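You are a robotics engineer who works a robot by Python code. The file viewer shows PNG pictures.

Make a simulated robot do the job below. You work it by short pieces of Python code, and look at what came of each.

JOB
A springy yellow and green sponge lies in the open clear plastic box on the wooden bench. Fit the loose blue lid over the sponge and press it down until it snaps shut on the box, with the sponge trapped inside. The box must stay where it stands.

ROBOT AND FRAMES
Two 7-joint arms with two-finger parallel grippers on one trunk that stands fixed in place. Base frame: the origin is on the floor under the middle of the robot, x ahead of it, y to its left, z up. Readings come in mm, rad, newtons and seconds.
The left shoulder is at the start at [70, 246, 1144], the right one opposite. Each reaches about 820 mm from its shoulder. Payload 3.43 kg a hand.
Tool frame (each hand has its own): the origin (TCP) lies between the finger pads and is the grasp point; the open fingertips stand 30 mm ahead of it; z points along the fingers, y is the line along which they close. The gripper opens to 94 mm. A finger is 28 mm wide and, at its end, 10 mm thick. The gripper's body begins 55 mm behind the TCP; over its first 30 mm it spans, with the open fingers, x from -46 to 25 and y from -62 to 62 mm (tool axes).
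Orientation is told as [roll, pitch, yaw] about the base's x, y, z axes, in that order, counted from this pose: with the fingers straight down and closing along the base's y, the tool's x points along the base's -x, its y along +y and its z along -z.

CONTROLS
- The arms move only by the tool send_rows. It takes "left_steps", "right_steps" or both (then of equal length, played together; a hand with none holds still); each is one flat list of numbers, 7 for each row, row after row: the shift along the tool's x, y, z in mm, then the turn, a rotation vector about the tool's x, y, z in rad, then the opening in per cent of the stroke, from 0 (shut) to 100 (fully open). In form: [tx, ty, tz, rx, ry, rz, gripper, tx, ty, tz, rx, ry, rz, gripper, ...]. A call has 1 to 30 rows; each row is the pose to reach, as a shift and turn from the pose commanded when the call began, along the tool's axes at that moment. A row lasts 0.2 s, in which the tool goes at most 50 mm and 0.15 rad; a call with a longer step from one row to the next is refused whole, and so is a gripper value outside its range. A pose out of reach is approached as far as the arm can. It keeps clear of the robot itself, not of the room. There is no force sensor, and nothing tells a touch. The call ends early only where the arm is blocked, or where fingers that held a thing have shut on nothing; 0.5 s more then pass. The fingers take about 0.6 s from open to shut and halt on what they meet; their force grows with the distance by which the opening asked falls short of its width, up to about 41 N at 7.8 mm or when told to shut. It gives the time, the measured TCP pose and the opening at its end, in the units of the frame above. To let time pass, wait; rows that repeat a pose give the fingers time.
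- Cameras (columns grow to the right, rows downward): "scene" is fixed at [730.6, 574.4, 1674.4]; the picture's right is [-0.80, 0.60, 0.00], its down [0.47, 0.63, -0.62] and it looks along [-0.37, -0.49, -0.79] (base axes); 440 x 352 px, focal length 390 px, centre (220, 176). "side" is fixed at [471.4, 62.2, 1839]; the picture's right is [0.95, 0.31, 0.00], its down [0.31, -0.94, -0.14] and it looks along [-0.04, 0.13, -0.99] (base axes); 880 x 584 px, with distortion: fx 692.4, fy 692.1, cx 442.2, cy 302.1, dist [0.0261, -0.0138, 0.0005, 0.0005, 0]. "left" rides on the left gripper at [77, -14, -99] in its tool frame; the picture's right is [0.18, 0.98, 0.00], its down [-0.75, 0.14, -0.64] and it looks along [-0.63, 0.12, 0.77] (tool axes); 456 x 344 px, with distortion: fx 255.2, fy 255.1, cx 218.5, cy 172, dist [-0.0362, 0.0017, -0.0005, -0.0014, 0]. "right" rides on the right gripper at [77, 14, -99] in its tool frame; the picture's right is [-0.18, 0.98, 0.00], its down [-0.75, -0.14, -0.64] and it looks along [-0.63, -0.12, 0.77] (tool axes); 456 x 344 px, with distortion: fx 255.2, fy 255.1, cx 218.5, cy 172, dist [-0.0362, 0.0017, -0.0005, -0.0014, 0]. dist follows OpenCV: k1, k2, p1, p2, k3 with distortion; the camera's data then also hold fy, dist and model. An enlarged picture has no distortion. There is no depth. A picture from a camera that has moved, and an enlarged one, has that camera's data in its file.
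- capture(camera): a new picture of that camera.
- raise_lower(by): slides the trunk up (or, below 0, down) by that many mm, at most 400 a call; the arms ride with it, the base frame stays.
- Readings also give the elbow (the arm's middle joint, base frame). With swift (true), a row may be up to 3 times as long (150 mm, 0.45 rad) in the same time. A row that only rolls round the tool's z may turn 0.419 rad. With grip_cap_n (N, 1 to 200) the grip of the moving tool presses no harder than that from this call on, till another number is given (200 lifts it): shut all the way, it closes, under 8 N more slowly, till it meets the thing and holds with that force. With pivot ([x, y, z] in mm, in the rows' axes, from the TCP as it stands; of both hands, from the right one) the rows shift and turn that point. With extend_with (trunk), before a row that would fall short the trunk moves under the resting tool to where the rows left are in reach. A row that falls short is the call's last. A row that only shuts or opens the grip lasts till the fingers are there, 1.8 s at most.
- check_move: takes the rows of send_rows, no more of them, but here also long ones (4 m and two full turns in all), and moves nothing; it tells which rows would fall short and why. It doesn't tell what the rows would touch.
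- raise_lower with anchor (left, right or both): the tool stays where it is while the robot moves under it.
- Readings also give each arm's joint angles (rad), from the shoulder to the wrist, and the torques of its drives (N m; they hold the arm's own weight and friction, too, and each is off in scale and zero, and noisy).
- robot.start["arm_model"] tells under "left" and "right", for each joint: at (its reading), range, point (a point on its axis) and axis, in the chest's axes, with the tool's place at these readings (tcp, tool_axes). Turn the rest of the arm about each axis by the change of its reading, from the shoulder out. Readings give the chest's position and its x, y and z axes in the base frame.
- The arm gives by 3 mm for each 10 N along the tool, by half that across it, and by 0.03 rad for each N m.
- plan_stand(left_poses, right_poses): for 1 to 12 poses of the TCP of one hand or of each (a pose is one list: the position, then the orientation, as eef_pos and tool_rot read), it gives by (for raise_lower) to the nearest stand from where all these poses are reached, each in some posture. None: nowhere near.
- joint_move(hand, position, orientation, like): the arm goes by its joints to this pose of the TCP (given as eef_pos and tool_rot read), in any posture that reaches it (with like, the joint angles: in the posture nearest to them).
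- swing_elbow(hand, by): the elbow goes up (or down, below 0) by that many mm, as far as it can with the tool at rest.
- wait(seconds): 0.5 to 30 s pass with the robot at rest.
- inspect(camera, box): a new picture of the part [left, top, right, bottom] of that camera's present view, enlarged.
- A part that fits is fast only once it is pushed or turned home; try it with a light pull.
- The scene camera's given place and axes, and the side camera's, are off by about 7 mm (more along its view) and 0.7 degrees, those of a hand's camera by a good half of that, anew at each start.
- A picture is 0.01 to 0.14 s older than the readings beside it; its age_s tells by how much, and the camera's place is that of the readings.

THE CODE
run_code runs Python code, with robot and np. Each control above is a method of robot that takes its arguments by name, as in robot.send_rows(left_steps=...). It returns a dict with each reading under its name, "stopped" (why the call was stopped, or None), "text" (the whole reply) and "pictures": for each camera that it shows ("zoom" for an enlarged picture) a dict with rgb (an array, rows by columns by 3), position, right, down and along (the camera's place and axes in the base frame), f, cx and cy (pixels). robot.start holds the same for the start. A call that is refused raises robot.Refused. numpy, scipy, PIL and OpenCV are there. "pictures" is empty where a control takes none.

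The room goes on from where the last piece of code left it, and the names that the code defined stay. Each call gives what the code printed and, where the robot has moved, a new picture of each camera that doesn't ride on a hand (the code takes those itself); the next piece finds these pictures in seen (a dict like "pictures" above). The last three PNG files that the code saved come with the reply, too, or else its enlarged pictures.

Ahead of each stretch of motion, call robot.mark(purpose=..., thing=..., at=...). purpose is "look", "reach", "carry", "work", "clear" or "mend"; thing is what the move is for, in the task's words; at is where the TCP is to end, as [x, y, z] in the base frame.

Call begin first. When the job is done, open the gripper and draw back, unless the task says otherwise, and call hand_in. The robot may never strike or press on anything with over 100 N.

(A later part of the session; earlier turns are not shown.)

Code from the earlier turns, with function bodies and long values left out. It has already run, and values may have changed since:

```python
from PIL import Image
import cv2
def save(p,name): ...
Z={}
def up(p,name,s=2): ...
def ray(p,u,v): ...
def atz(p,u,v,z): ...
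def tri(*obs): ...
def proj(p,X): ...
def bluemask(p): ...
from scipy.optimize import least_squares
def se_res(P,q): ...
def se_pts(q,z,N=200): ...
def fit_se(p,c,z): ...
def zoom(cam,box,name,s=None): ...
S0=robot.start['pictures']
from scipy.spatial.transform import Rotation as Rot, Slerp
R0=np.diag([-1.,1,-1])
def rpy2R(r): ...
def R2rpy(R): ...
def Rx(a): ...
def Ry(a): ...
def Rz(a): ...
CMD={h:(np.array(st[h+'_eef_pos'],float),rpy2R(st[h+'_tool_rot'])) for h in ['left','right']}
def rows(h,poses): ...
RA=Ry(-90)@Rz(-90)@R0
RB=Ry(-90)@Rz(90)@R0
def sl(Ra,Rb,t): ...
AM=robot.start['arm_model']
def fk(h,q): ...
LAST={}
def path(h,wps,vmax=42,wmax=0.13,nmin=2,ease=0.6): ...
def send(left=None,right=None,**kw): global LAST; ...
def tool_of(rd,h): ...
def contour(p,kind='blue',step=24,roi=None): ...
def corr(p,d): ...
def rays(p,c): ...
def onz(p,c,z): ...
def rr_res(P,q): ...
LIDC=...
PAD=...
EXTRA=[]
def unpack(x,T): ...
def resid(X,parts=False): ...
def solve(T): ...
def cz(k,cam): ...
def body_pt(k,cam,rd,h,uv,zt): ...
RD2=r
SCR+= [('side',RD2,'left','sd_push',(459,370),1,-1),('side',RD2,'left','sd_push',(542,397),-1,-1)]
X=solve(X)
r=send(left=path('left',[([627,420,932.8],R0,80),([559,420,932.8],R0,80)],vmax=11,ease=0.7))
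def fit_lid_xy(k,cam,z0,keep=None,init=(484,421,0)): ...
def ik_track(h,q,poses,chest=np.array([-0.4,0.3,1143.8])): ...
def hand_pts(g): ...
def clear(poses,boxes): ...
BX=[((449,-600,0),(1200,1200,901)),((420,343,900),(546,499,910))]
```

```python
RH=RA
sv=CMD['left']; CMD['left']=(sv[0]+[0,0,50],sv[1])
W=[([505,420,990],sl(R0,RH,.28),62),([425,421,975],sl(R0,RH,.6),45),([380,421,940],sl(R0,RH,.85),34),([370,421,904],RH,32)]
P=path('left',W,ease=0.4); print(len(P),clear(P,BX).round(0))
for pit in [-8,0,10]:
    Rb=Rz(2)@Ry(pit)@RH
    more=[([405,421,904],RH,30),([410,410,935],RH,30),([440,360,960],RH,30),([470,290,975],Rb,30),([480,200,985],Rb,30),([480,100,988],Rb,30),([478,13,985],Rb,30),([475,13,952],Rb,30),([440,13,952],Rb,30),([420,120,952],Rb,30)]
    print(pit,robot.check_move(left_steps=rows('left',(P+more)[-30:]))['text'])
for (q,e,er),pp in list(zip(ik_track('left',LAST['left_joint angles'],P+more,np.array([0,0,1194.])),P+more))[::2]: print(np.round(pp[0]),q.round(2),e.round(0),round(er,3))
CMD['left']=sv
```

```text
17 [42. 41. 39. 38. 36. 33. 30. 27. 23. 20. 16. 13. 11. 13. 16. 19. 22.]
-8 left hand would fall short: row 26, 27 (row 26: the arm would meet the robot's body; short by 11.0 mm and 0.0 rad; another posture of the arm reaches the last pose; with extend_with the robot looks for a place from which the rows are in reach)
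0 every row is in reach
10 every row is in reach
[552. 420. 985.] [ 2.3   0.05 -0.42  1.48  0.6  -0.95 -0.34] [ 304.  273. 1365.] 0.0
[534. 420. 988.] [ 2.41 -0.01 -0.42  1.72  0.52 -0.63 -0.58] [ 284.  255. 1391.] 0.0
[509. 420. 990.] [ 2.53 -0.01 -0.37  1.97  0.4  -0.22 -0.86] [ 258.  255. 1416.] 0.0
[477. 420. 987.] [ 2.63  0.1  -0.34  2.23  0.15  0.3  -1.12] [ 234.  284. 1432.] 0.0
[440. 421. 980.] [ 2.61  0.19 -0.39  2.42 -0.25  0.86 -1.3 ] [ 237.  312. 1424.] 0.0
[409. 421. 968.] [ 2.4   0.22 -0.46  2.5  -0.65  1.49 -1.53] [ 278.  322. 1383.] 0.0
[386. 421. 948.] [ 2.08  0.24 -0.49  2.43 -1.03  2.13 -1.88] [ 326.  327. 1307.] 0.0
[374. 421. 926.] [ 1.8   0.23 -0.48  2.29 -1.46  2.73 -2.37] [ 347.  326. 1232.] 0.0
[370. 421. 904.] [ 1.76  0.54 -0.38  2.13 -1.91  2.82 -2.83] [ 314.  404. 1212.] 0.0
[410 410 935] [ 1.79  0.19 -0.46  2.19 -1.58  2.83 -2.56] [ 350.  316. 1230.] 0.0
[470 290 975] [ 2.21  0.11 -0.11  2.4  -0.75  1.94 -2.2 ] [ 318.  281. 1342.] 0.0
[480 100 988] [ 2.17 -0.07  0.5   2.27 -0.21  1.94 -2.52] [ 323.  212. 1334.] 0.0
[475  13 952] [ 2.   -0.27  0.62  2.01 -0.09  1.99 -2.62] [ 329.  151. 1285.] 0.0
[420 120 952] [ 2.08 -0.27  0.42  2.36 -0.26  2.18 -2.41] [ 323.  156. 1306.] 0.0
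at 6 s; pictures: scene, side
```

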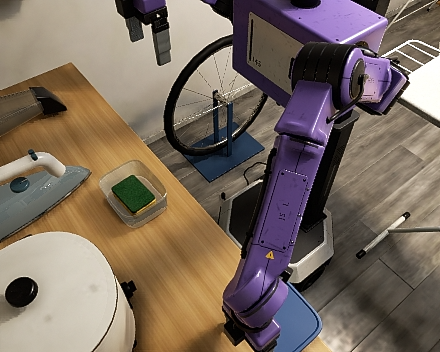

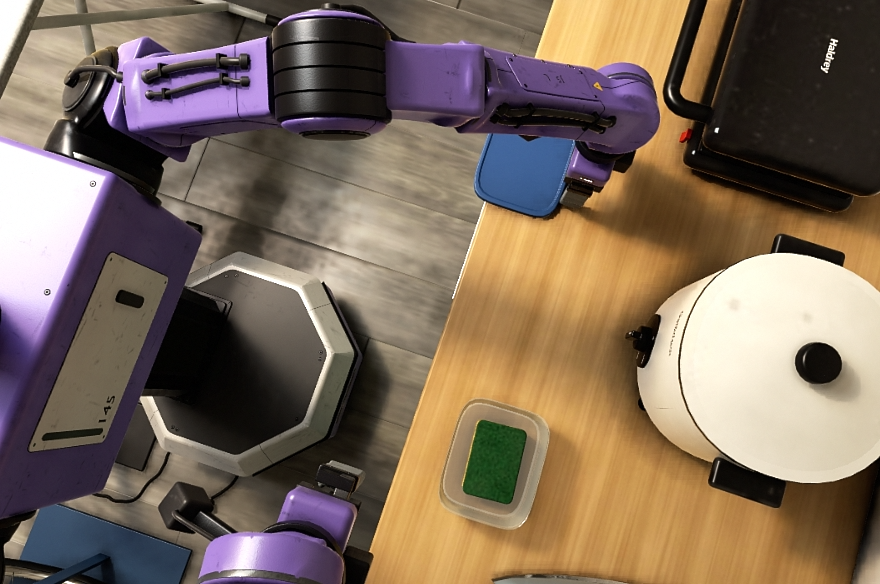

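```python
for dz in [0,30]:
  for by in [0,35]:
    CMD['left']=(sv[0]+[0,0,dz],sv[1])
    W=([([560,421,958],sl(R0,RH,.03),78)] if dz==0 else [])+[([515,420+by*.5,978],sl(R0,RH,.25),62),([430,421+by,972],sl(R0,RH,.58),45),([381,421+by*.6,940],sl(R0,RH,.85),34),([371,421,904],RH,32)]
    P=path('left',W,ease=0.4); print(dz,by,len(P),clear(P,BX).min())
    for pit in [-8,0,10]:
        Rb=Rz(2)@Ry(pit)@RH
        more=[([405,421,904],RH,30),([410,410,935],RH,30),([440,360,960],RH,30),([470,290,975],Rb,30),([480,200,985],Rb,30),([480,100,988],Rb,30),([478,13,985],Rb,30),([475,13,952],Rb,30),([455,13,952],Rb,30),([430,120,952],Rb,30)]
        print('  ',pit,robot.check_move(left_steps=rows('left',(P+more)[-30:]))['text'][:150])
CMD['left']=sv
```

```text
0 0 18 10.257242916796981
   -8 left hand would fall short: row 11, 12, 13, 14, 15, 16, 17, 18 (row 11: joint 4 at its end (1 is at the shoulder); short by 12.0 mm and 0.105 rad; ano
   0 left hand would fall short: row 11, 12, 13, 14, 15, 16, 17, 18 (row 11: joint 4 at its end (1 is at the shoulder); short by 12.0 mm and 0.105 rad; ano
   10 left hand would fall short: row 11, 12, 13, 14, 15, 16, 17, 18 (row 11: joint 4 at its end (1 is at the shoulder); short by 12.0 mm and 0.105 rad; ano
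0 35 18 10.257242916796981
   -8 left hand would fall short: row 13 (row 13: joint 4 at its end (1 is at the shoulder); short by 16.0 mm and 0.122 rad; another posture of the arm reac
   0 left hand would fall short: row 13 (row 13: joint 4 at its end (1 is at the shoulder); short by 16.0 mm and 0.122 rad; another posture of the arm reac
   10 left hand would fall short: row 13 (row 13: joint 4 at its end (1 is at the shoulder); short by 16.0 mm and 0.122 rad; another posture of the arm reac
30 0 17 10.313961011860329
   -8 left hand would fall short: row 11, 12 (row 11: joint 4 at its end (1 is at the shoulder); short by 11.0 mm and 0.087 rad; another posture of the arm 
   0 left hand would fall short: row 11, 12 (row 11: joint 4 at its end (1 is at the shoulder); short by 11.0 mm and 0.087 rad; another posture of the arm 
   10 left hand would fall short: row 11, 12 (row 11: joint 4 at its end (1 is at the shoulder); short by 11.0 mm and 0.087 rad; another posture of the arm 
30 35 17 10.313961011860329
   -8 every row is in reach
   0 every row is in reach
   10 every row is in reach
at 6 s; pictures: scene, side
```

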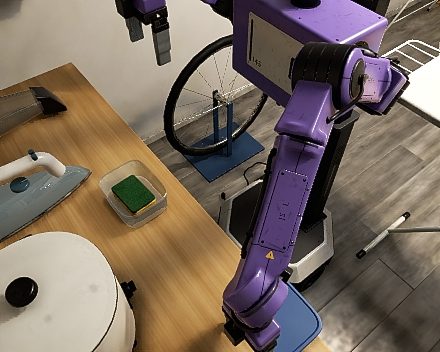

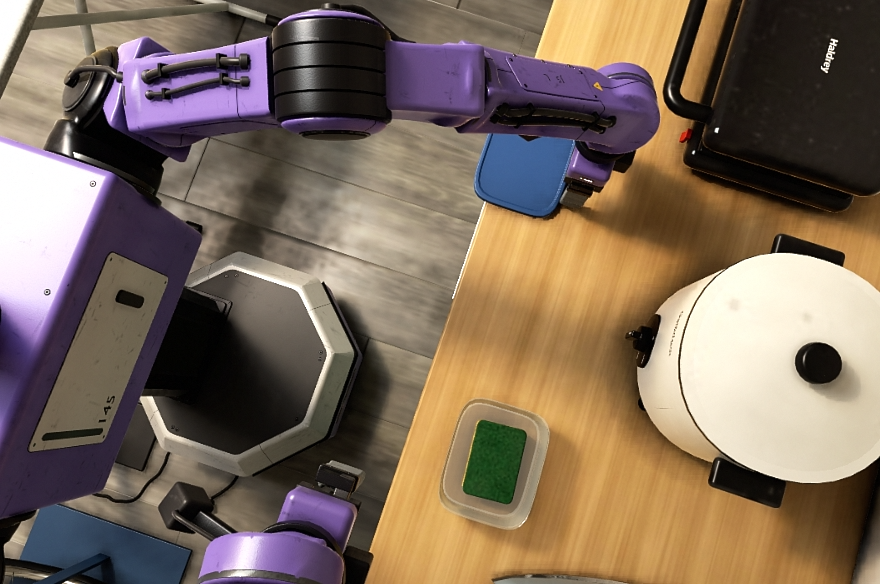

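```python
robot.mark(purpose='reach',thing='blue lid',at=[403,421,904])
r=robot.raise_lower(by=35); LAST=r; print(r['left_eef_pos'],r['right_eef_pos'],r['chest position'],r['stopped'])
for h in CMD: CMD[h]=(CMD[h][0]+[0,0,35],CMD[h][1])
W=[([515,438,982],sl(R0,RH,.25),62),([430,458,976],sl(R0,RH,.58),45),([377,444,942],sl(R0,RH,.85),34),([370,421,904],RH,32)]
P=path('left',W,ease=0.4); print(len(P),clear(P,BX).round(0))
t=robot.check_move(left_steps=rows('left',P))['text']; print(t)
if t.startswith('every'):
    r=send(left=P); RD4=r
    Z['left4']=robot.capture(camera='left')['pictures']['left']; up(Z['left4'],'left4.png')
    zoom('side',[420,85,600,235],'sd_lid4')
```

```text
[558.8, 420.1, 969.7] [418.3, -72.1, 1271.5] [0.9, -0.7, 1179.5] None
17 [28. 29. 30. 29. 28. 26. 24. 22. 21. 20. 17. 16. 15. 16. 18. 19. 22.]
every row is in reach
left 17 rows; aim [370. 421. 904.] at [368.9, 418.3, 905.8] rot err [-0.005 -0.    -0.   ]
None
time: 10.8
left_eef_pos: [368.9, 418.3, 905.8]
left_tool_rot: [1.571, -0.005, -1.571]
left_gripper_width: 32.1
left_joint angles: [2.171, 1.072, -0.45, 2.187, -1.791, 2.014, -2.581]
left_joint torques: [6.39, -7.48, 0.58, 1.2, -0.61, 0.05, 0.19]
left_elbow: [188.7, 506.5, 1228.2]
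right_eef_pos: [416.5, -73.4, 1273.0]
right_tool_rot: [0.0, -0.001, 0.001]
right_gripper_width: 94.0
right_joint angles: [2.15, 0.487, 1.7, 1.59, 1.136, 2.503, -2.889]
right_joint torques: [16.43, 0.47, 8.98, -3.95, 0.16, 0.0, 0.22]
right_elbow: [293.1, -354.0, 1331.7]
left joints allow a turn about the tool's z of: [0.349, -5.76]
trunk travel left (down, up): [-759.0, 81.0]
chest position: [0.3, 0.9, 1179.6]
chest axes: [[1.0, 0.0, -0.0002], [0.0, 1.0, -0.0001], [0.0002, 0.0001, 1.0]]
at 11 s; pictures: scene, side, left4.png, sd_lid4.png
```

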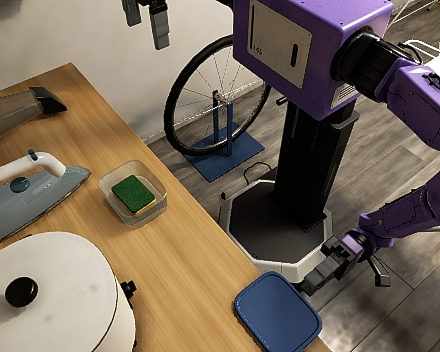

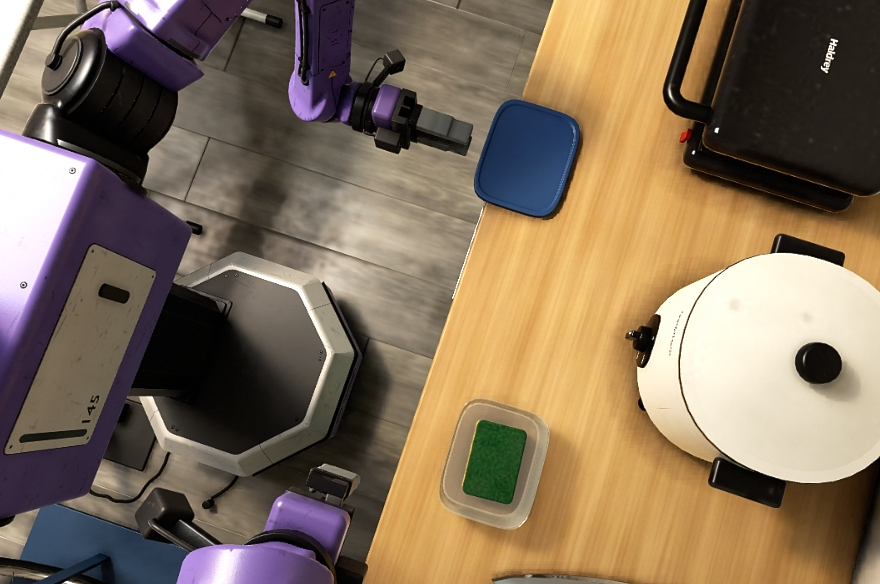

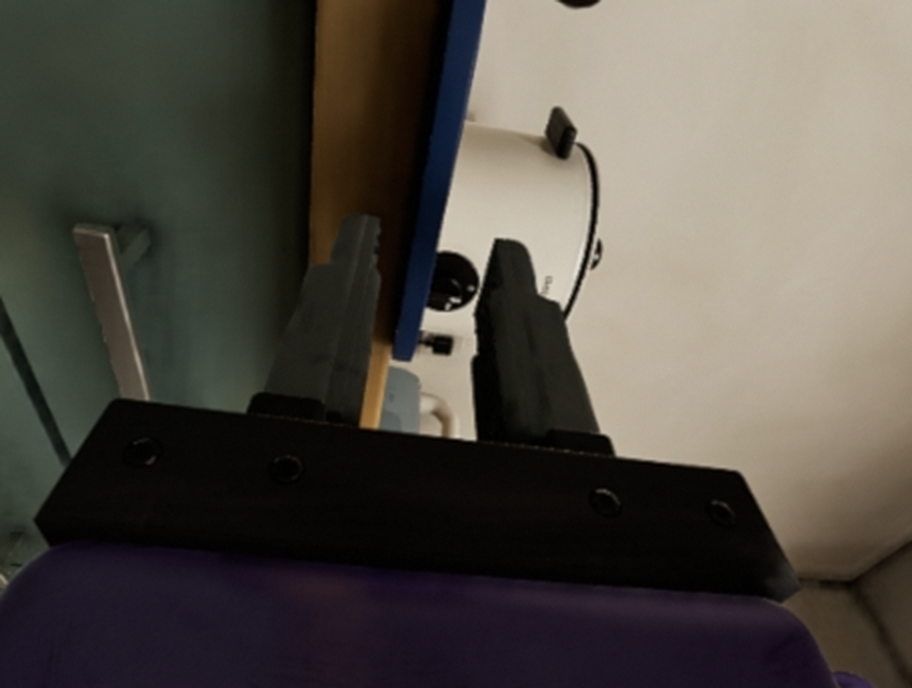

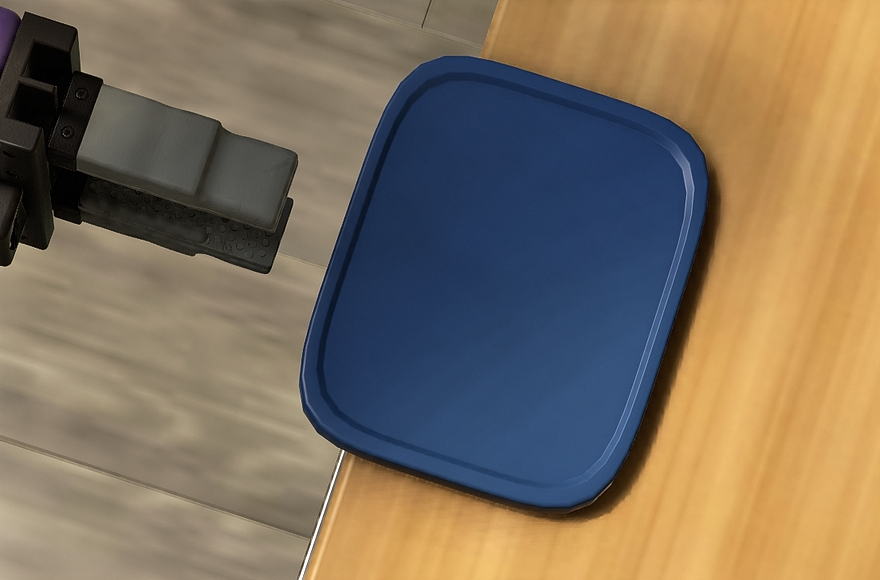

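```python
def bright(k,gam=0.5,s=2):
    a=(255*(np.asarray(Z[k]['rgb'])/255.)**gam).astype(np.uint8); im=Image.fromarray(a); im.resize((im.width*s,im.height*s),Image.LANCZOS).save(k+'.png')
zoom('left',[160,0,290,98],'l_u1'); bright('l_u1')
zoom('left',[145,95,275,193],'l_u2'); bright('l_u2')
zoom('scene',[225,250,355,352],'sc_lid4')
print(fit_lid_xy('sd_lid4','side',X['lz'][0]),fit_lid_xy('sc_lid4','scene',X['lz'][0]))
print(cz('l_u1','left')['position'])
```

```text
(array([482.966, 421.203,  -0.003]), np.float64(0.09885722520670613)) (array([482.356, 421.535,  -0.006]), np.float64(0.46258281571136917))
[270.316 498.084 895.55 ]
at 11 s; pictures: l_u1.png, l_u2.png, sc_lid4.png
```

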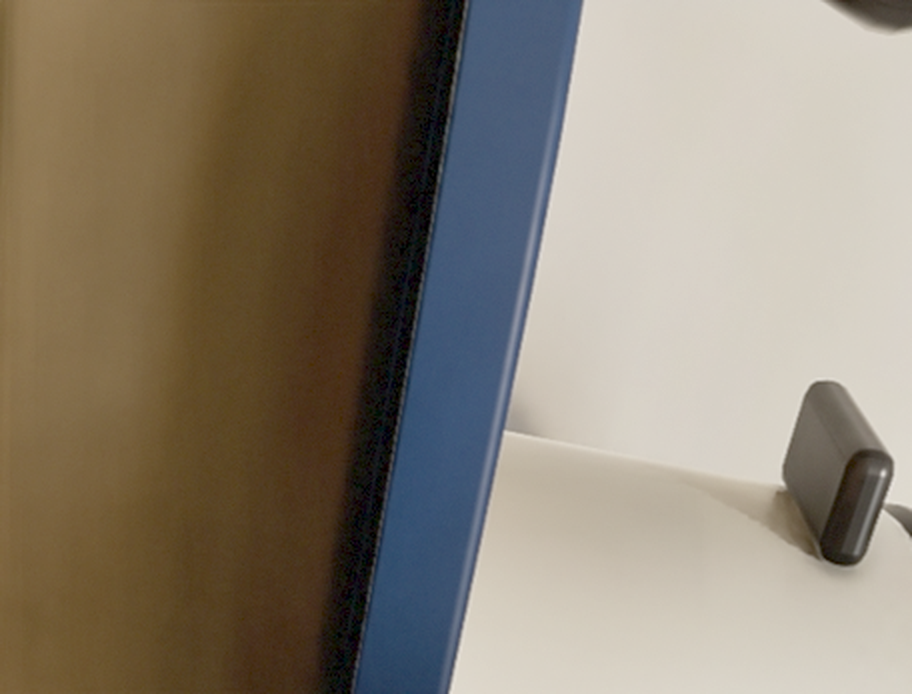

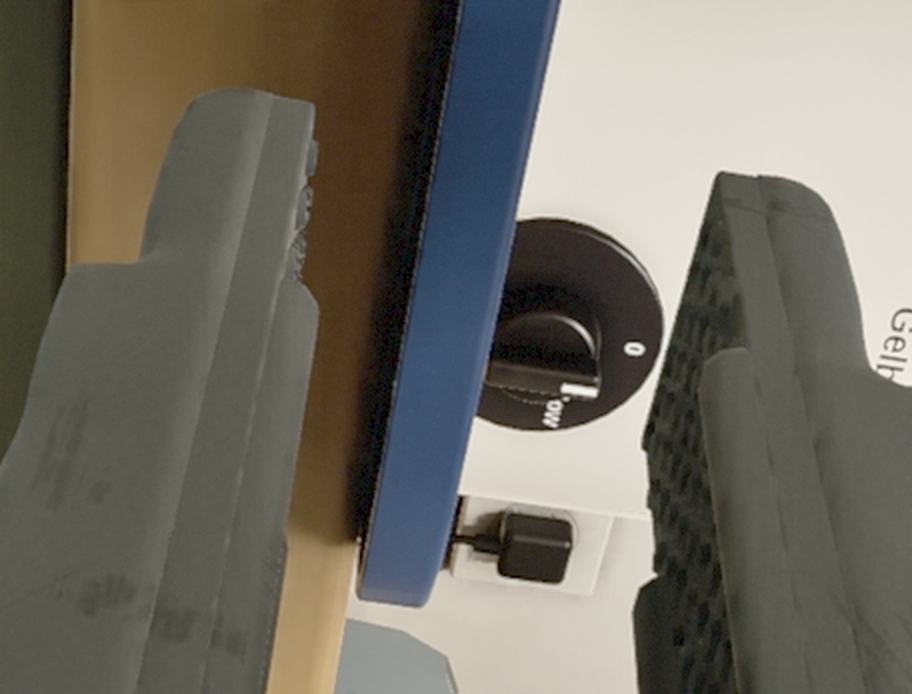

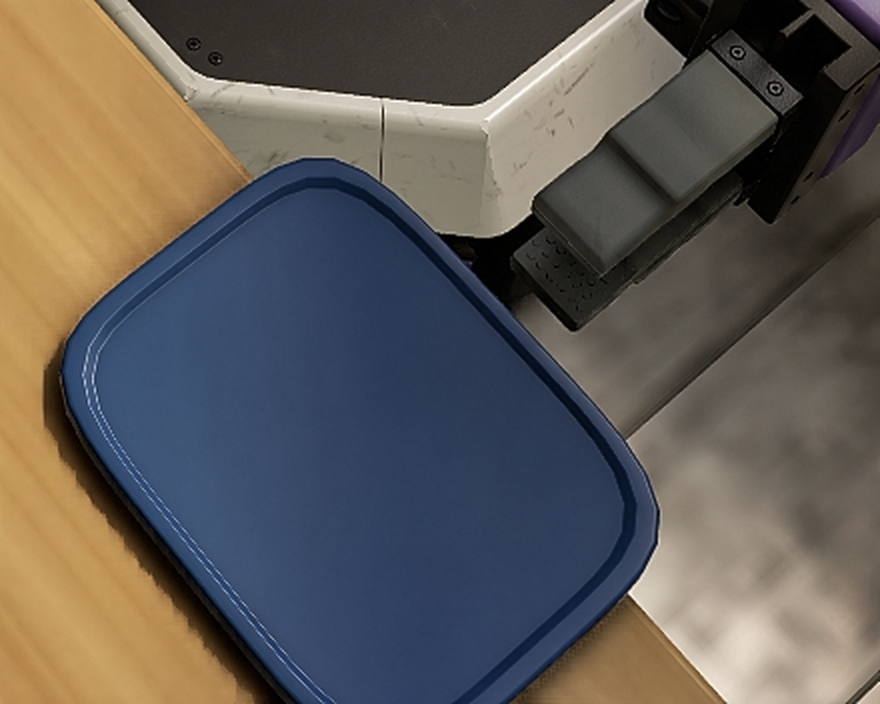

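```python
def onx(p,c,x):
    d=rays(p,c); o=np.array(p['position']); return o+d*((x-o[0])/d[:,0])[:,None]
print(onx(cz('l_u2','left'),np.array([(459,0),(559,0),(428,200),(519,200),(392,400),(476,400)])/2,421))
print(onx(cz('l_u2','left'),np.array([(342,630),(334,690),(70,100)])/2,449))
SCR+=[('side',RD4,'left','sd_lid4',(81,94),1,1),('side',RD4,'left','sd_lid4',(68,132),-1,1),('scene',RD4,'left','sc_lid4',(369,26),-1,1),('scene',RD4,'left','sc_lid4',(387.5,44.5),1,1)]
PAD+=[('left',RD4,'left','l_u2',(717,171),1,1),('left',RD4,'left','l_u2',(314,102),1,-1),('left',RD4,'left','l_u2',(643,447),-1,1)]
C4=[('side','sd_lid4',contour(Z['sd_lid4'],step=60)),('scene','sc_lid4',contour(Z['sc_lid4'],step=40))]
def ex4(X):
    q=[*X['lid4'],*X['lid'][3:]]; r=[]
    for cam,k,c in C4:
        p=corr(Z[k],X[cam]); r.append(np.minimum(se_res(onz(p,c,X['lz'][0]),q),se_res(onz(p,c,X['lz'][0]-X['lz'][1]),q))/0.7)
    P=onx(corr(Z['l_u2'],X['left']),np.array([(559,0),(519,200)])/2,X['lid4'][0]-X['lid'][3]+1)
    r.append((P[:,2]-0.9-X['lz'][0])/0.4)
    return np.concatenate(r)
EXTRA[:]=[ex4]; X['lid4']=np.array([483,421.3,-0.003]); X=solve(X)
print(onx(cz('l_u2','left'),np.array([(459,0),(559,0),(428,200),(519,200),(392,400),(476,400)])/2,X['lid4'][0]-X['lid'][3]))
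```

```text
[[421.    433.746 902.762]
 [421.    435.317 911.423]
 [421.    413.657 903.026]
 [421.    415.2   911.55 ]
 [421.    389.915 902.827]
 [421.    391.461 911.393]]
[[449.    330.359 902.693]
 [449.    318.674 902.948]
 [449.    403.127 864.426]]
scene [-6.094 -5.279 10.565  5.449  5.501 14.897] +- [1.114 1.403 0.664 1.638 1.433 0.81 ]
side [ 4.142 -2.792  2.404 -0.397  0.456 -1.024] +- [0.922 0.98  1.062 1.203 1.177 0.977]
left [ 2.772 -1.584 -4.527 -1.412 -4.119 10.085] +- [0.272 0.155 0.518 0.422 0.523 1.896]
right [ 5.409 -5.002 -8.481  0.481 -2.801  1.078] +- [0.388 0.343 0.744 1.672 1.999 2.076]
lid [549.215 420.041  -0.004  61.978  77.196   4.883] +- [0.275 0.236 0.002 0.087 0.11  0.041]
lz [909.252   3.981] +- [0.422 0.592]
box [561.285  12.575   0.033  59.232  74.94    4.99 ] +- [0.389 0.447 0.004 0.218 0.264 0.147]
bz [953.838] +- [0.699]
sp [563.313  12.709   0.078  32.15   47.239   8.106] +- [0.39  0.44  0.004 0.155 0.182 0.717]
spz [933.86    4.012] +- [0.788 0.626]
edge [447.984   0.001] +- [0.607 0.002]
scr [  7.494  15.628 -49.837] +- [0.2   0.274 0.558]
pad [13.969  1.398] +- [0.113 0.227]
lid4 [481.573 420.353  -0.003] +- [0.292 0.253 0.003]
{'prior': 1.13, 'lid': 0.84, 'sp': 0.21, 'rim': 1.16, 'edge': 1.41, 'pad': 3.63, 'scr': 0.64, 'x0': 0.56}
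[[419.595 434.536 901.92 ]
 [419.595 436.111 910.632]
 [419.595 414.329 902.177]
 [419.595 415.876 910.751]
 [419.595 390.446 901.966]
 [419.595 391.996 910.583]]
at 11 s; pictures: none, as the robot has not moved
```

```python
robot.mark(purpose='reach',thing='blue lid',at=[402.5,420.7,906.5])
r=send(left=path('left',[([403,422.3,905.5],RH,32)],vmax=12,ease=0.8))
p=np.array(r['left_eef_pos'])
if abs(p[2]-906.6)<1.8 and abs(p[0]-402.5)<2:
    r=send(left=[(CMD['left'][0],RH,0)],grip_cap_n=18)
RD5=r
zoom('left',[130,60,300,210],'l_g'); bright('l_g')
zoom('side',[420,85,600,235],'sd_lid5')
```

```text
left 4 rows; aim [403.  422.3 905.5] at [402.7, 421.3, 907.2] rot err [-0.005  0.001 -0.004]
None
time: 12.0
left_eef_pos: [402.7, 421.3, 907.2]
left_tool_rot: [1.57, -0.005, -1.575]
left_gripper_width: 32.1
left_joint angles: [2.149, 1.016, -0.367, 2.138, -1.669, 1.939, -2.498]
left_joint torques: [7.52, -6.29, 1.51, 0.08, -0.47, 0.19, 0.2]
left_elbow: [205.6, 500.6, 1232.9]
right_eef_pos: [416.6, -73.4, 1273.0]
right_tool_rot: [0.0, -0.001, 0.001]
right_gripper_width: 94.0
right_joint angles: [2.15, 0.487, 1.7, 1.59, 1.136, 2.503, -2.889]
right_joint torques: [15.98, 0.53, 9.28, -4.04, 0.16, -0.01, 0.2]
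right_elbow: [293.1, -354.0, 1331.7]
left joints allow a turn about the tool's z of: [0.524, -5.411]
trunk travel left (down, up): [-759.0, 81.0]
chest position: [0.4, 0.9, 1179.5]
chest axes: [[1.0, 0.0, -0.0002], [0.0, 1.0, 0.0], [0.0002, 0.0, 1.0]]
left 1 rows; aim [403.  422.3 905.5] at [402.4, 421.2, 907.4] rot err [-0.004  0.001 -0.001]
None
time: 13.6
left_eef_pos: [402.4, 421.2, 907.4]
left_tool_rot: [1.57, -0.004, -1.572]
left_gripper_width: 8.6
left_joint angles: [2.149, 1.018, -0.365, 2.138, -1.67, 1.941, -2.503]
left_joint torques: [7.72, -7.01, 1.76, 0.29, -0.49, 0.19, 0.26]
left_elbow: [205.6, 500.6, 1232.9]
right_eef_pos: [416.4, -73.2, 1273.1]
right_tool_rot: [0.0, -0.001, 0.001]
right_gripper_width: 94.0
right_joint angles: [2.15, 0.487, 1.7, 1.59, 1.136, 2.503, -2.889]
right_joint torques: [16.18, 0.58, 9.13, -3.98, 0.16, 0.0, 0.23]
right_elbow: [293.1, -354.0, 1331.7]
left joints allow a turn about the tool's z of: [0.524, -5.411]
trunk travel left (down, up): [-759.0, 81.0]
chest position: [0.2, 1.0, 1179.5]
chest axes: [[1.0, 0.0, -0.0001], [0.0, 1.0, -0.0002], [0.0001, 0.0002, 1.0]]
at 14 s; pictures: scene, side, l_g.png, sd_lid5.png
```

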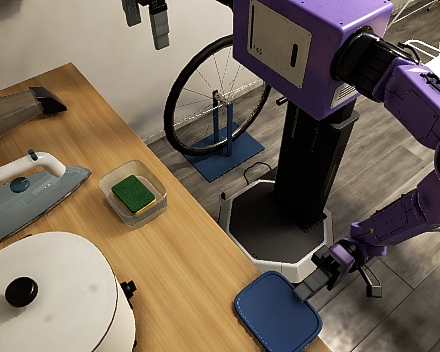

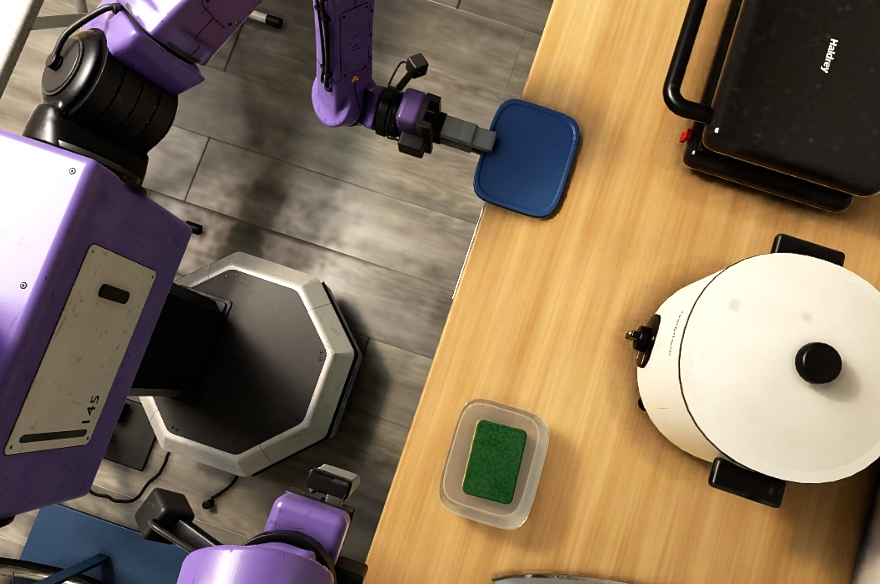

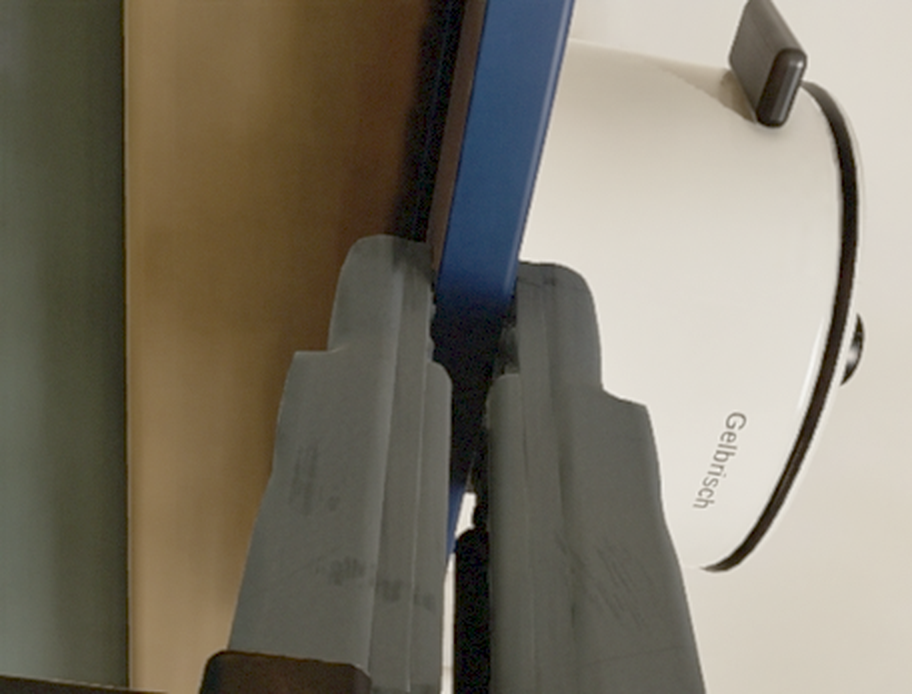

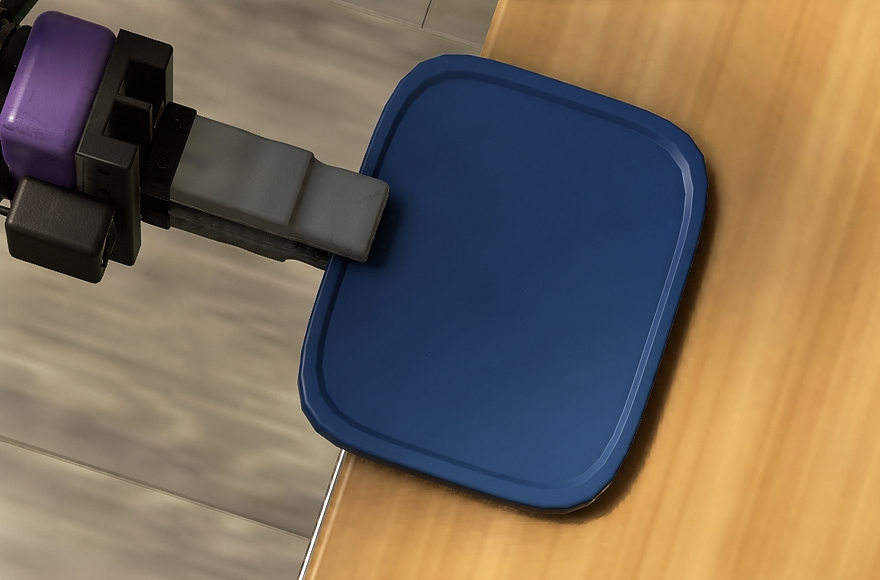

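```python
robot.mark(purpose='carry',thing='blue lid',at=[472,10,955])
r=send(left=path('left',[([404,421,920],RH,0),([425,392,952],RH,0)],vmax=16,ease=0.8)); RD6=r
zoom('left',[130,0,380,210],'l_g6'); bright('l_g6')
u,v=proj(corr(S0['side'],X['side']),[505,392,950])[0]; zoom('side',[u-100,v-72,u+80,v+72],'sd_lid6')
u,v=proj(corr(S0['scene'],X['scene']),[505,392,950])[0]; zoom('scene',[u-62,v-50,u+62,min(352,v+50)],'sc_lid6')
```

```text
left 5 rows; aim [425. 392. 952.] at [425.2, 392.0, 952.9] rot err [-0.004  0.003 -0.001]
None
time: 15.1
left_eef_pos: [425.2, 392.0, 952.9]
left_tool_rot: [1.568, -0.004, -1.572]
left_gripper_width: 8.6
left_joint angles: [2.306, 0.876, -0.396, 2.283, -1.524, 1.92, -2.51]
left_joint torques: [9.09, -7.54, 2.08, 0.55, -0.58, 0.22, 0.1]
left_elbow: [219.8, 476.2, 1275.8]
right_eef_pos: [416.5, -73.4, 1273.0]
right_tool_rot: [0.0, -0.001, 0.001]
right_gripper_width: 94.0
right_joint angles: [2.15, 0.487, 1.7, 1.59, 1.136, 2.503, -2.889]
right_joint torques: [15.82, 0.73, 9.43, -4.02, 0.17, 0.01, 0.22]
right_elbow: [293.1, -354.0, 1331.7]
left joints allow a turn about the tool's z of: [0.524, -5.411]
trunk travel left (down, up): [-759.0, 81.0]
chest position: [0.3, 0.9, 1179.5]
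chest axes: [[1.0, 0.0, -0.0002], [0.0, 1.0, -0.0001], [0.0002, 0.0001, 1.0]]
at 15 s; pictures: scene, side, l_g6.png, sd_lid6.png, sc_lid6.png
```

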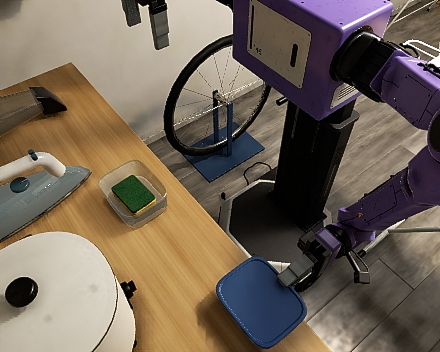

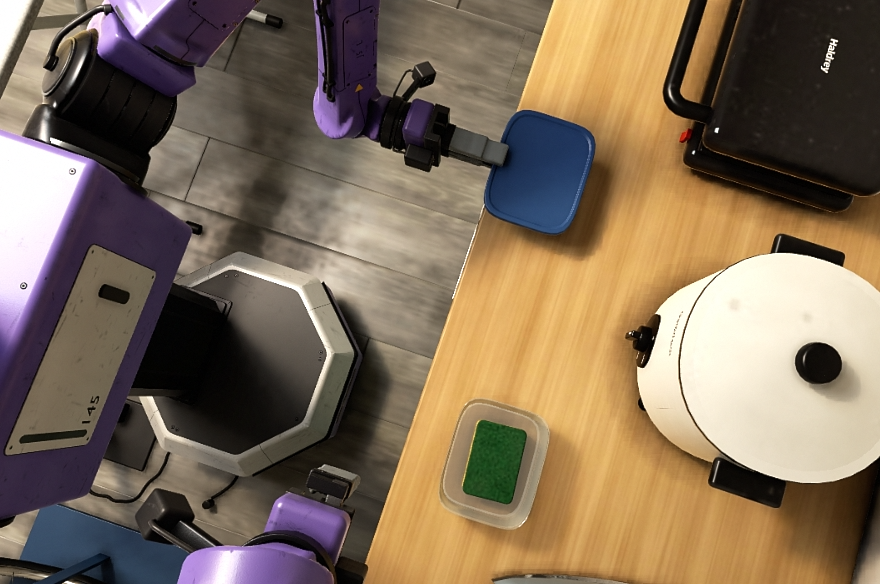

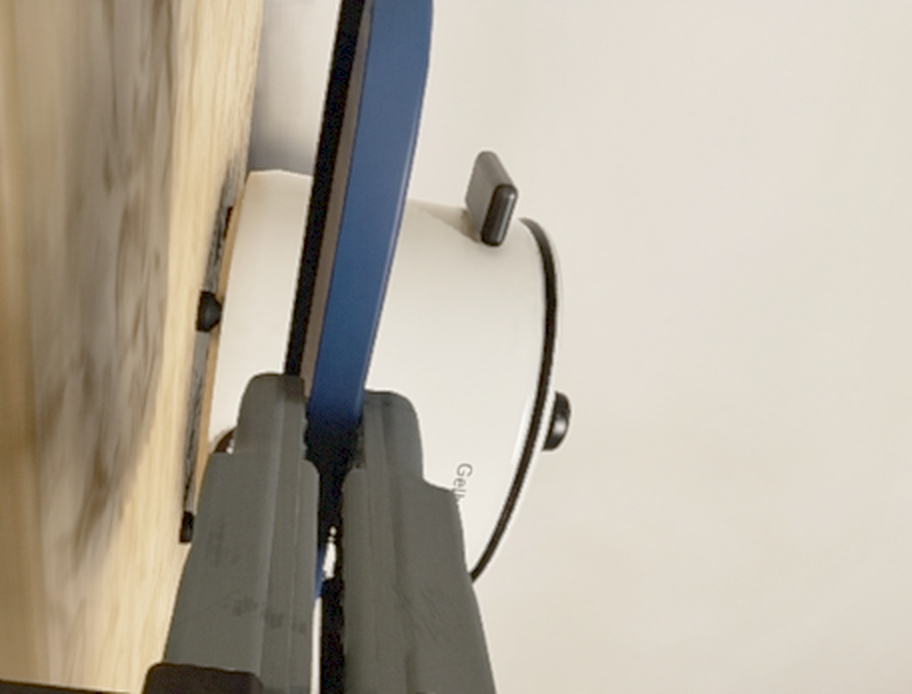

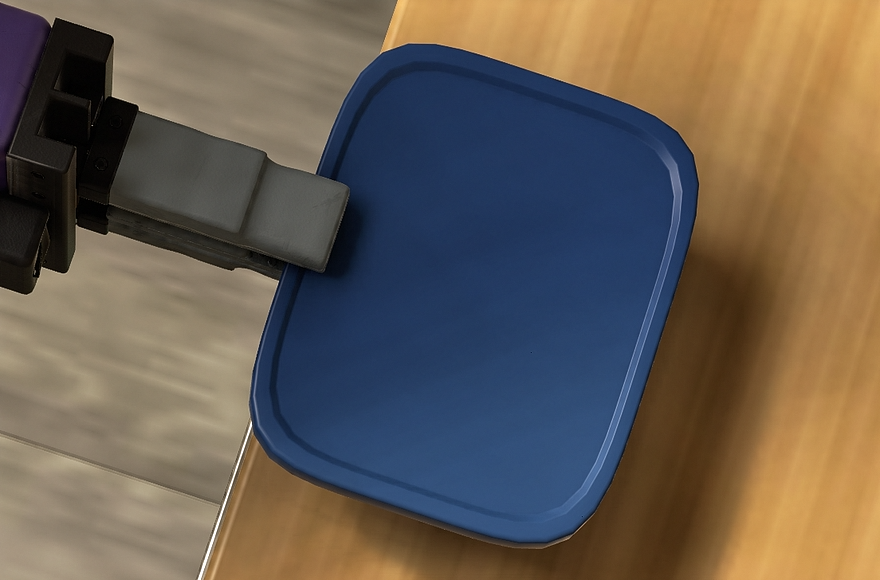

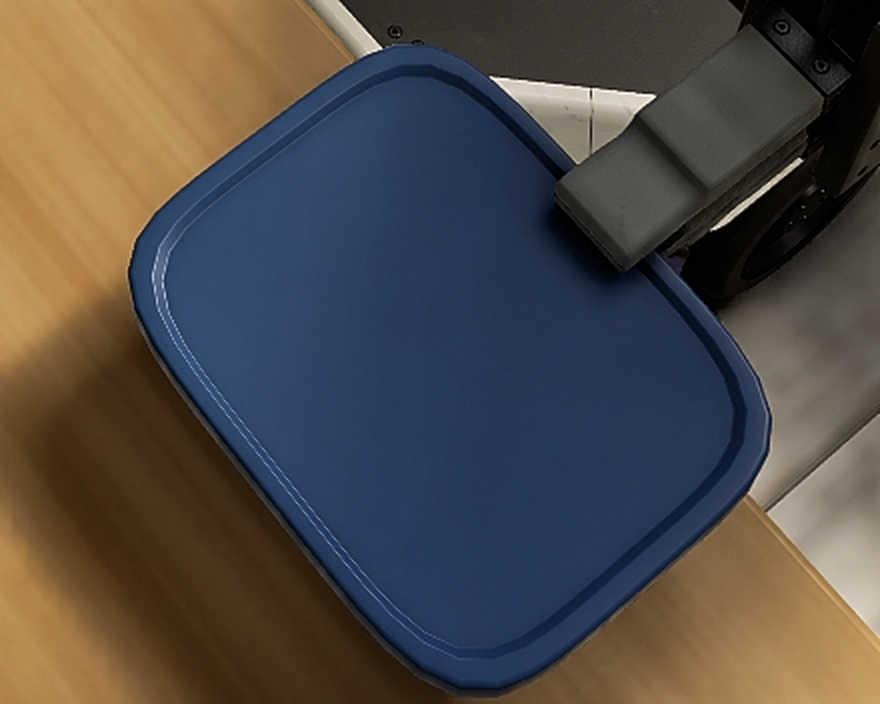

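```python
zoom('side',[425,392,565,536],'sd_box6'); zoom('scene',[92,155,176,232],'sc_box6'); zoom('right',[225,55,335,150],'r_box6')
def strip(k,cam,q,z,half=6,N=1200,M=120):
    P=se_pts(q,z,N+1)[:-1]; T=np.roll(P,-1,0)-np.roll(P,1,0); T/=np.linalg.norm(T,axis=1)[:,None]; Nn=np.stack([T[:,1],-T[:,0],0*T[:,0]],1)
    off=np.linspace(half,-half,M); W=P[None]+off[:,None,None]*Nn[None]
    uv=proj(cz(k,cam),W.reshape(-1,3)).reshape(M,N,2).astype(np.float32)-0.5
    im=cv2.remap(np.asarray(Z[k]['rgb']).astype(np.uint8),uv[...,0],uv[...,1],cv2.INTER_CUBIC)
    im[M//2,::6]=[255,0,0]
    for j in range(0,M,10): im[j,::100]=[0,255,255]
    return im
ims=[strip(k,c,X['box'],X['bz'][0],M=240) for k,c in [('sd_box6','side'),('sc_box6','scene'),('r_box6','right')]]
Image.fromarray(np.vstack(ims)).save('strips.png')
up(Z['sd_box6'],'sd_box6.png',2)
```

```text
at 15 s; pictures: r_box6.png, strips.png, sd_box6.png
```

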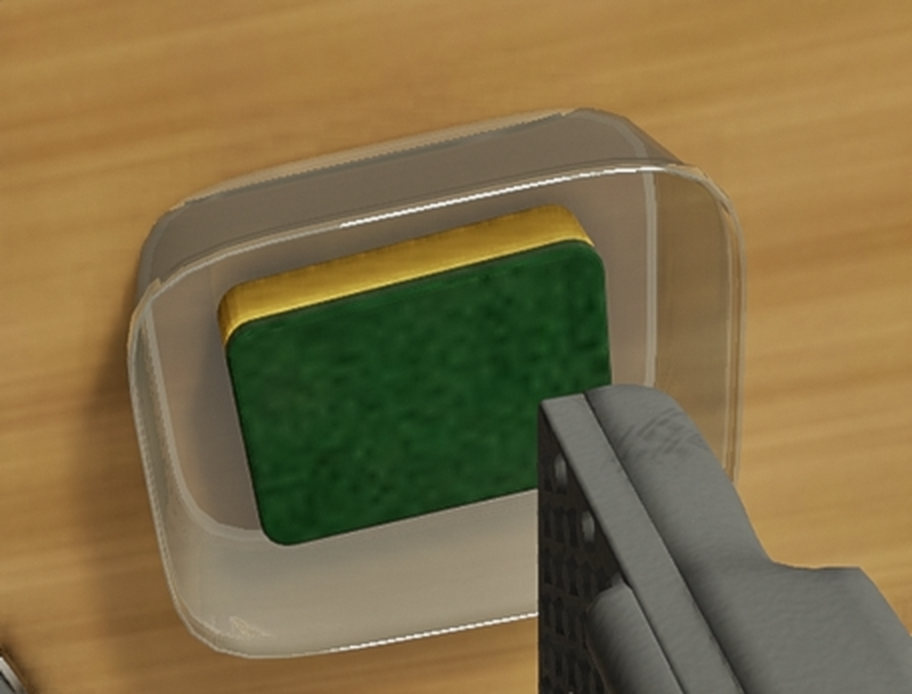

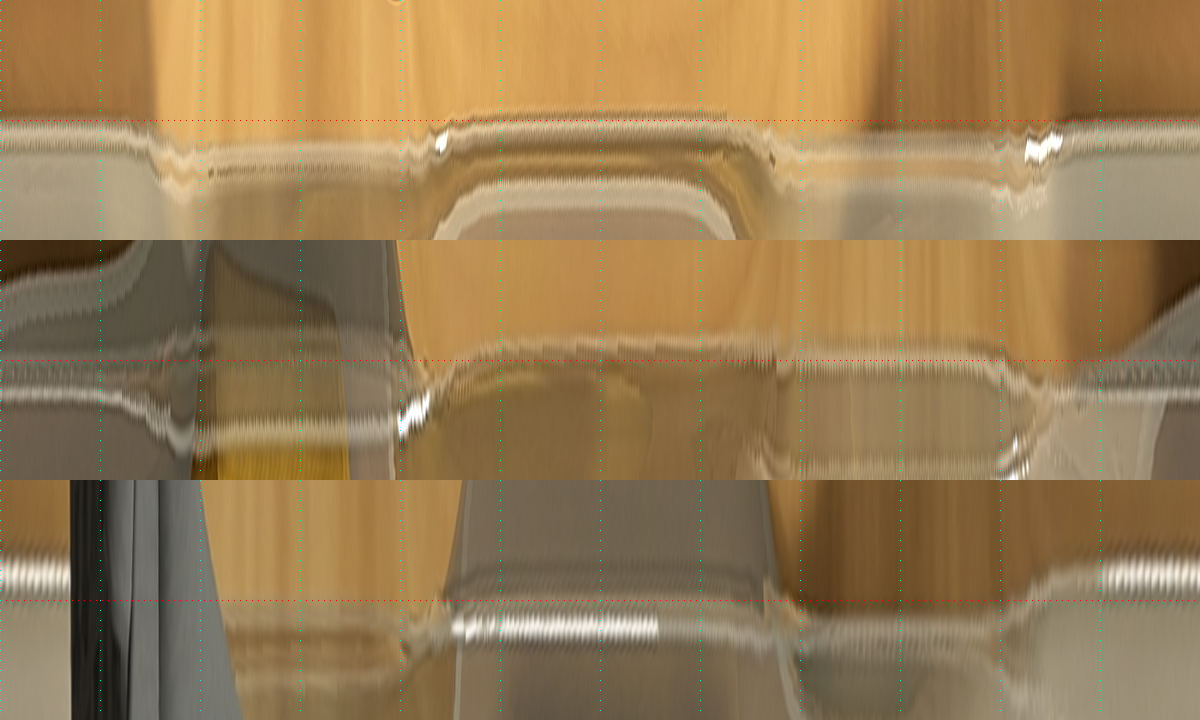

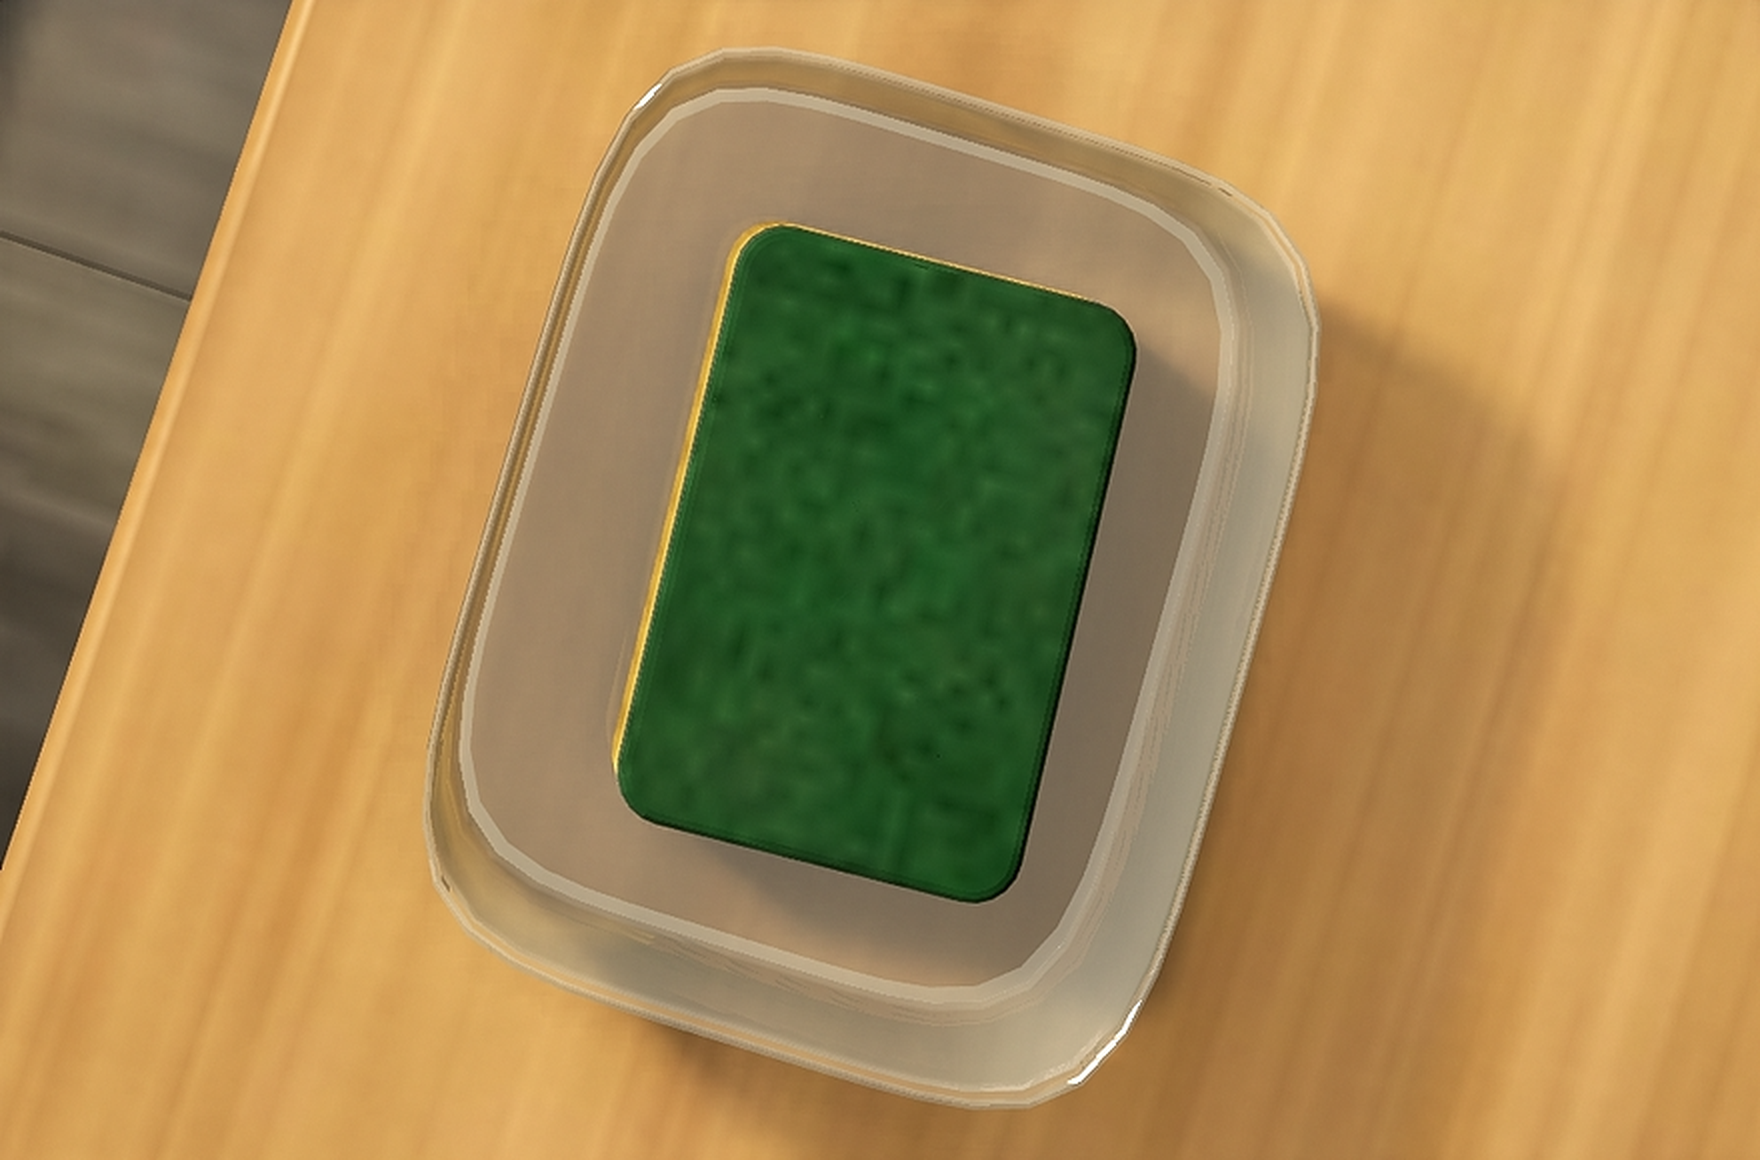

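```python
BOX=np.array([561.0,12.5,0.033,59.2,74.0,4.9]); RIMZ=956.
def lid_sil(p,c,t,R):
    # lid frame: origin mid-thickness; blue silhouette between z=-2 and z=+3.2
    o=R.T@(np.array(p['position'])-t); d=rays(p,c)@R; q=[0,0,0,*X['lid'][3:]]
    return np.minimum(*[se_res(o+d*((z-o[2])/d[:,2])[:,None],q) for z in (3.0,-1.0)])
def fit_lid(views,t0,Rl0,sig=(20,20,20,.2,.2,.2)):
    D=[(cz(k,cam),contour(Z[k],step=20)) for k,cam in views]
    def f(x):
        t=t0+x[:3];R=Rot.from_rotvec(x[3:]).as_matrix()@Rl0
        return np.concatenate([lid_sil(p,c,t,R)/0.4 for p,c in D]+[x/np.array(sig)])
    s=least_squares(f,np.zeros(6),loss='soft_l1',x_scale=[1,1,1,.01,.01,.01]); s=least_squares(f,s.x,loss='cauchy',x_scale=[1,1,1,.01,.01,.01])
    t=t0+s.x[:3];R=Rot.from_rotvec(s.x[3:]).as_matrix()@Rl0
    print('lid',t,'rpy deg',Rot.from_matrix(R).as_euler('xyz',degrees=True),'res',np.median(np.abs(s.fun))*0.4)
    return t,R
fit_lid([('sd_lid4','side'),('sc_lid4','scene')],np.array([482,420.5,906.5]),np.eye(3))
t,R=fit_lid([('sd_lid6','side'),('sc_lid6','scene')],np.array([504,392,952.]),np.eye(3))
p,Rt=tool_of(RD6,'left'); LT=Rt.T@(t-p); LR=Rt.T@R; print(LT,Rot.from_matrix(RH@LR).as_euler('xyz',degrees=True))
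def place_pose(alpha,dx,zfar):
    Rl=Rz(np.degrees(BOX[2]))@Ry(alpha)
    far=np.array([BOX[0],BOX[1],zfar])+Rz(np.degrees(BOX[2]))@[62+dx,0,0]
    return far-Rl@[62,0,-4.35],Rl
tl,Rl=place_pose(8.5,2.0,RIMZ-4.3); Rp=Rl@LR.T; pp=tl-Rp@LT; print(tl,pp,'lower finger',pp+Rp@[0,-14.3,30],pp+Rp@[0,-14.3,19],pp+Rp@[0,-21,9],'body',pp+Rp@[0,-62,-55])
W=[([462,310,982],sl(RH,Rp,.25),0),([482,150,1003],sl(RH,Rp,.7),0),(pp+[0,25,27],Rp,0),(pp+[0,0,14],Rp,0)]
P=path('left',W,vmax=34,ease=0.9); print(len(P),robot.check_move(left_steps=rows('left',P+[(pp,Rp,0),(pp-Rp[:,2]*40,Rp,0)]))['text'])
for p_,R_,g in P: print((p_+R_@LT+R_@LR@[62,0,-4.35]).round(1))
```

```text
lid [481.624 420.329 906.483] rpy deg [-0.03  -0.698 -0.135] res 0.13888912095960562
lid [503.116 390.044 952.267] rpy deg [-0.158  0.6   -0.101] res 0.16898752802908487
[-1.859 -0.422 77.92 ] [ 0.071  0.44  -0.03 ]
[564.322  12.61  965.166] [487.212  11.884 976.507] lower finger [514.895  12.796 958.142] [504.01   12.431 959.684] [493.176  12.059 954.453] body [424.1     9.694 922.831]
16 every row is in reach
[568.1 384.8 948.9]
[574.7 373.4 953.5]
[583.9 356.6 959.7]
[593.8 334.8 966.4]
[601.8 308.5 972. ]
[607.5 278.  976.4]
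[612.4 244.3 980.4]
[616.3 208.8 983.4]
[619.3 173.1 984.5]
[621.4 138.6 983.4]
[623.2 105.7 981.4]
[624.3  76.1 979.7]
[624.9  51.3 978.8]
[625.   32.5 977.1]
[625.   20.3 969.6]
[625.   14.6 965.7]
at 15 s; pictures: scene, side
```

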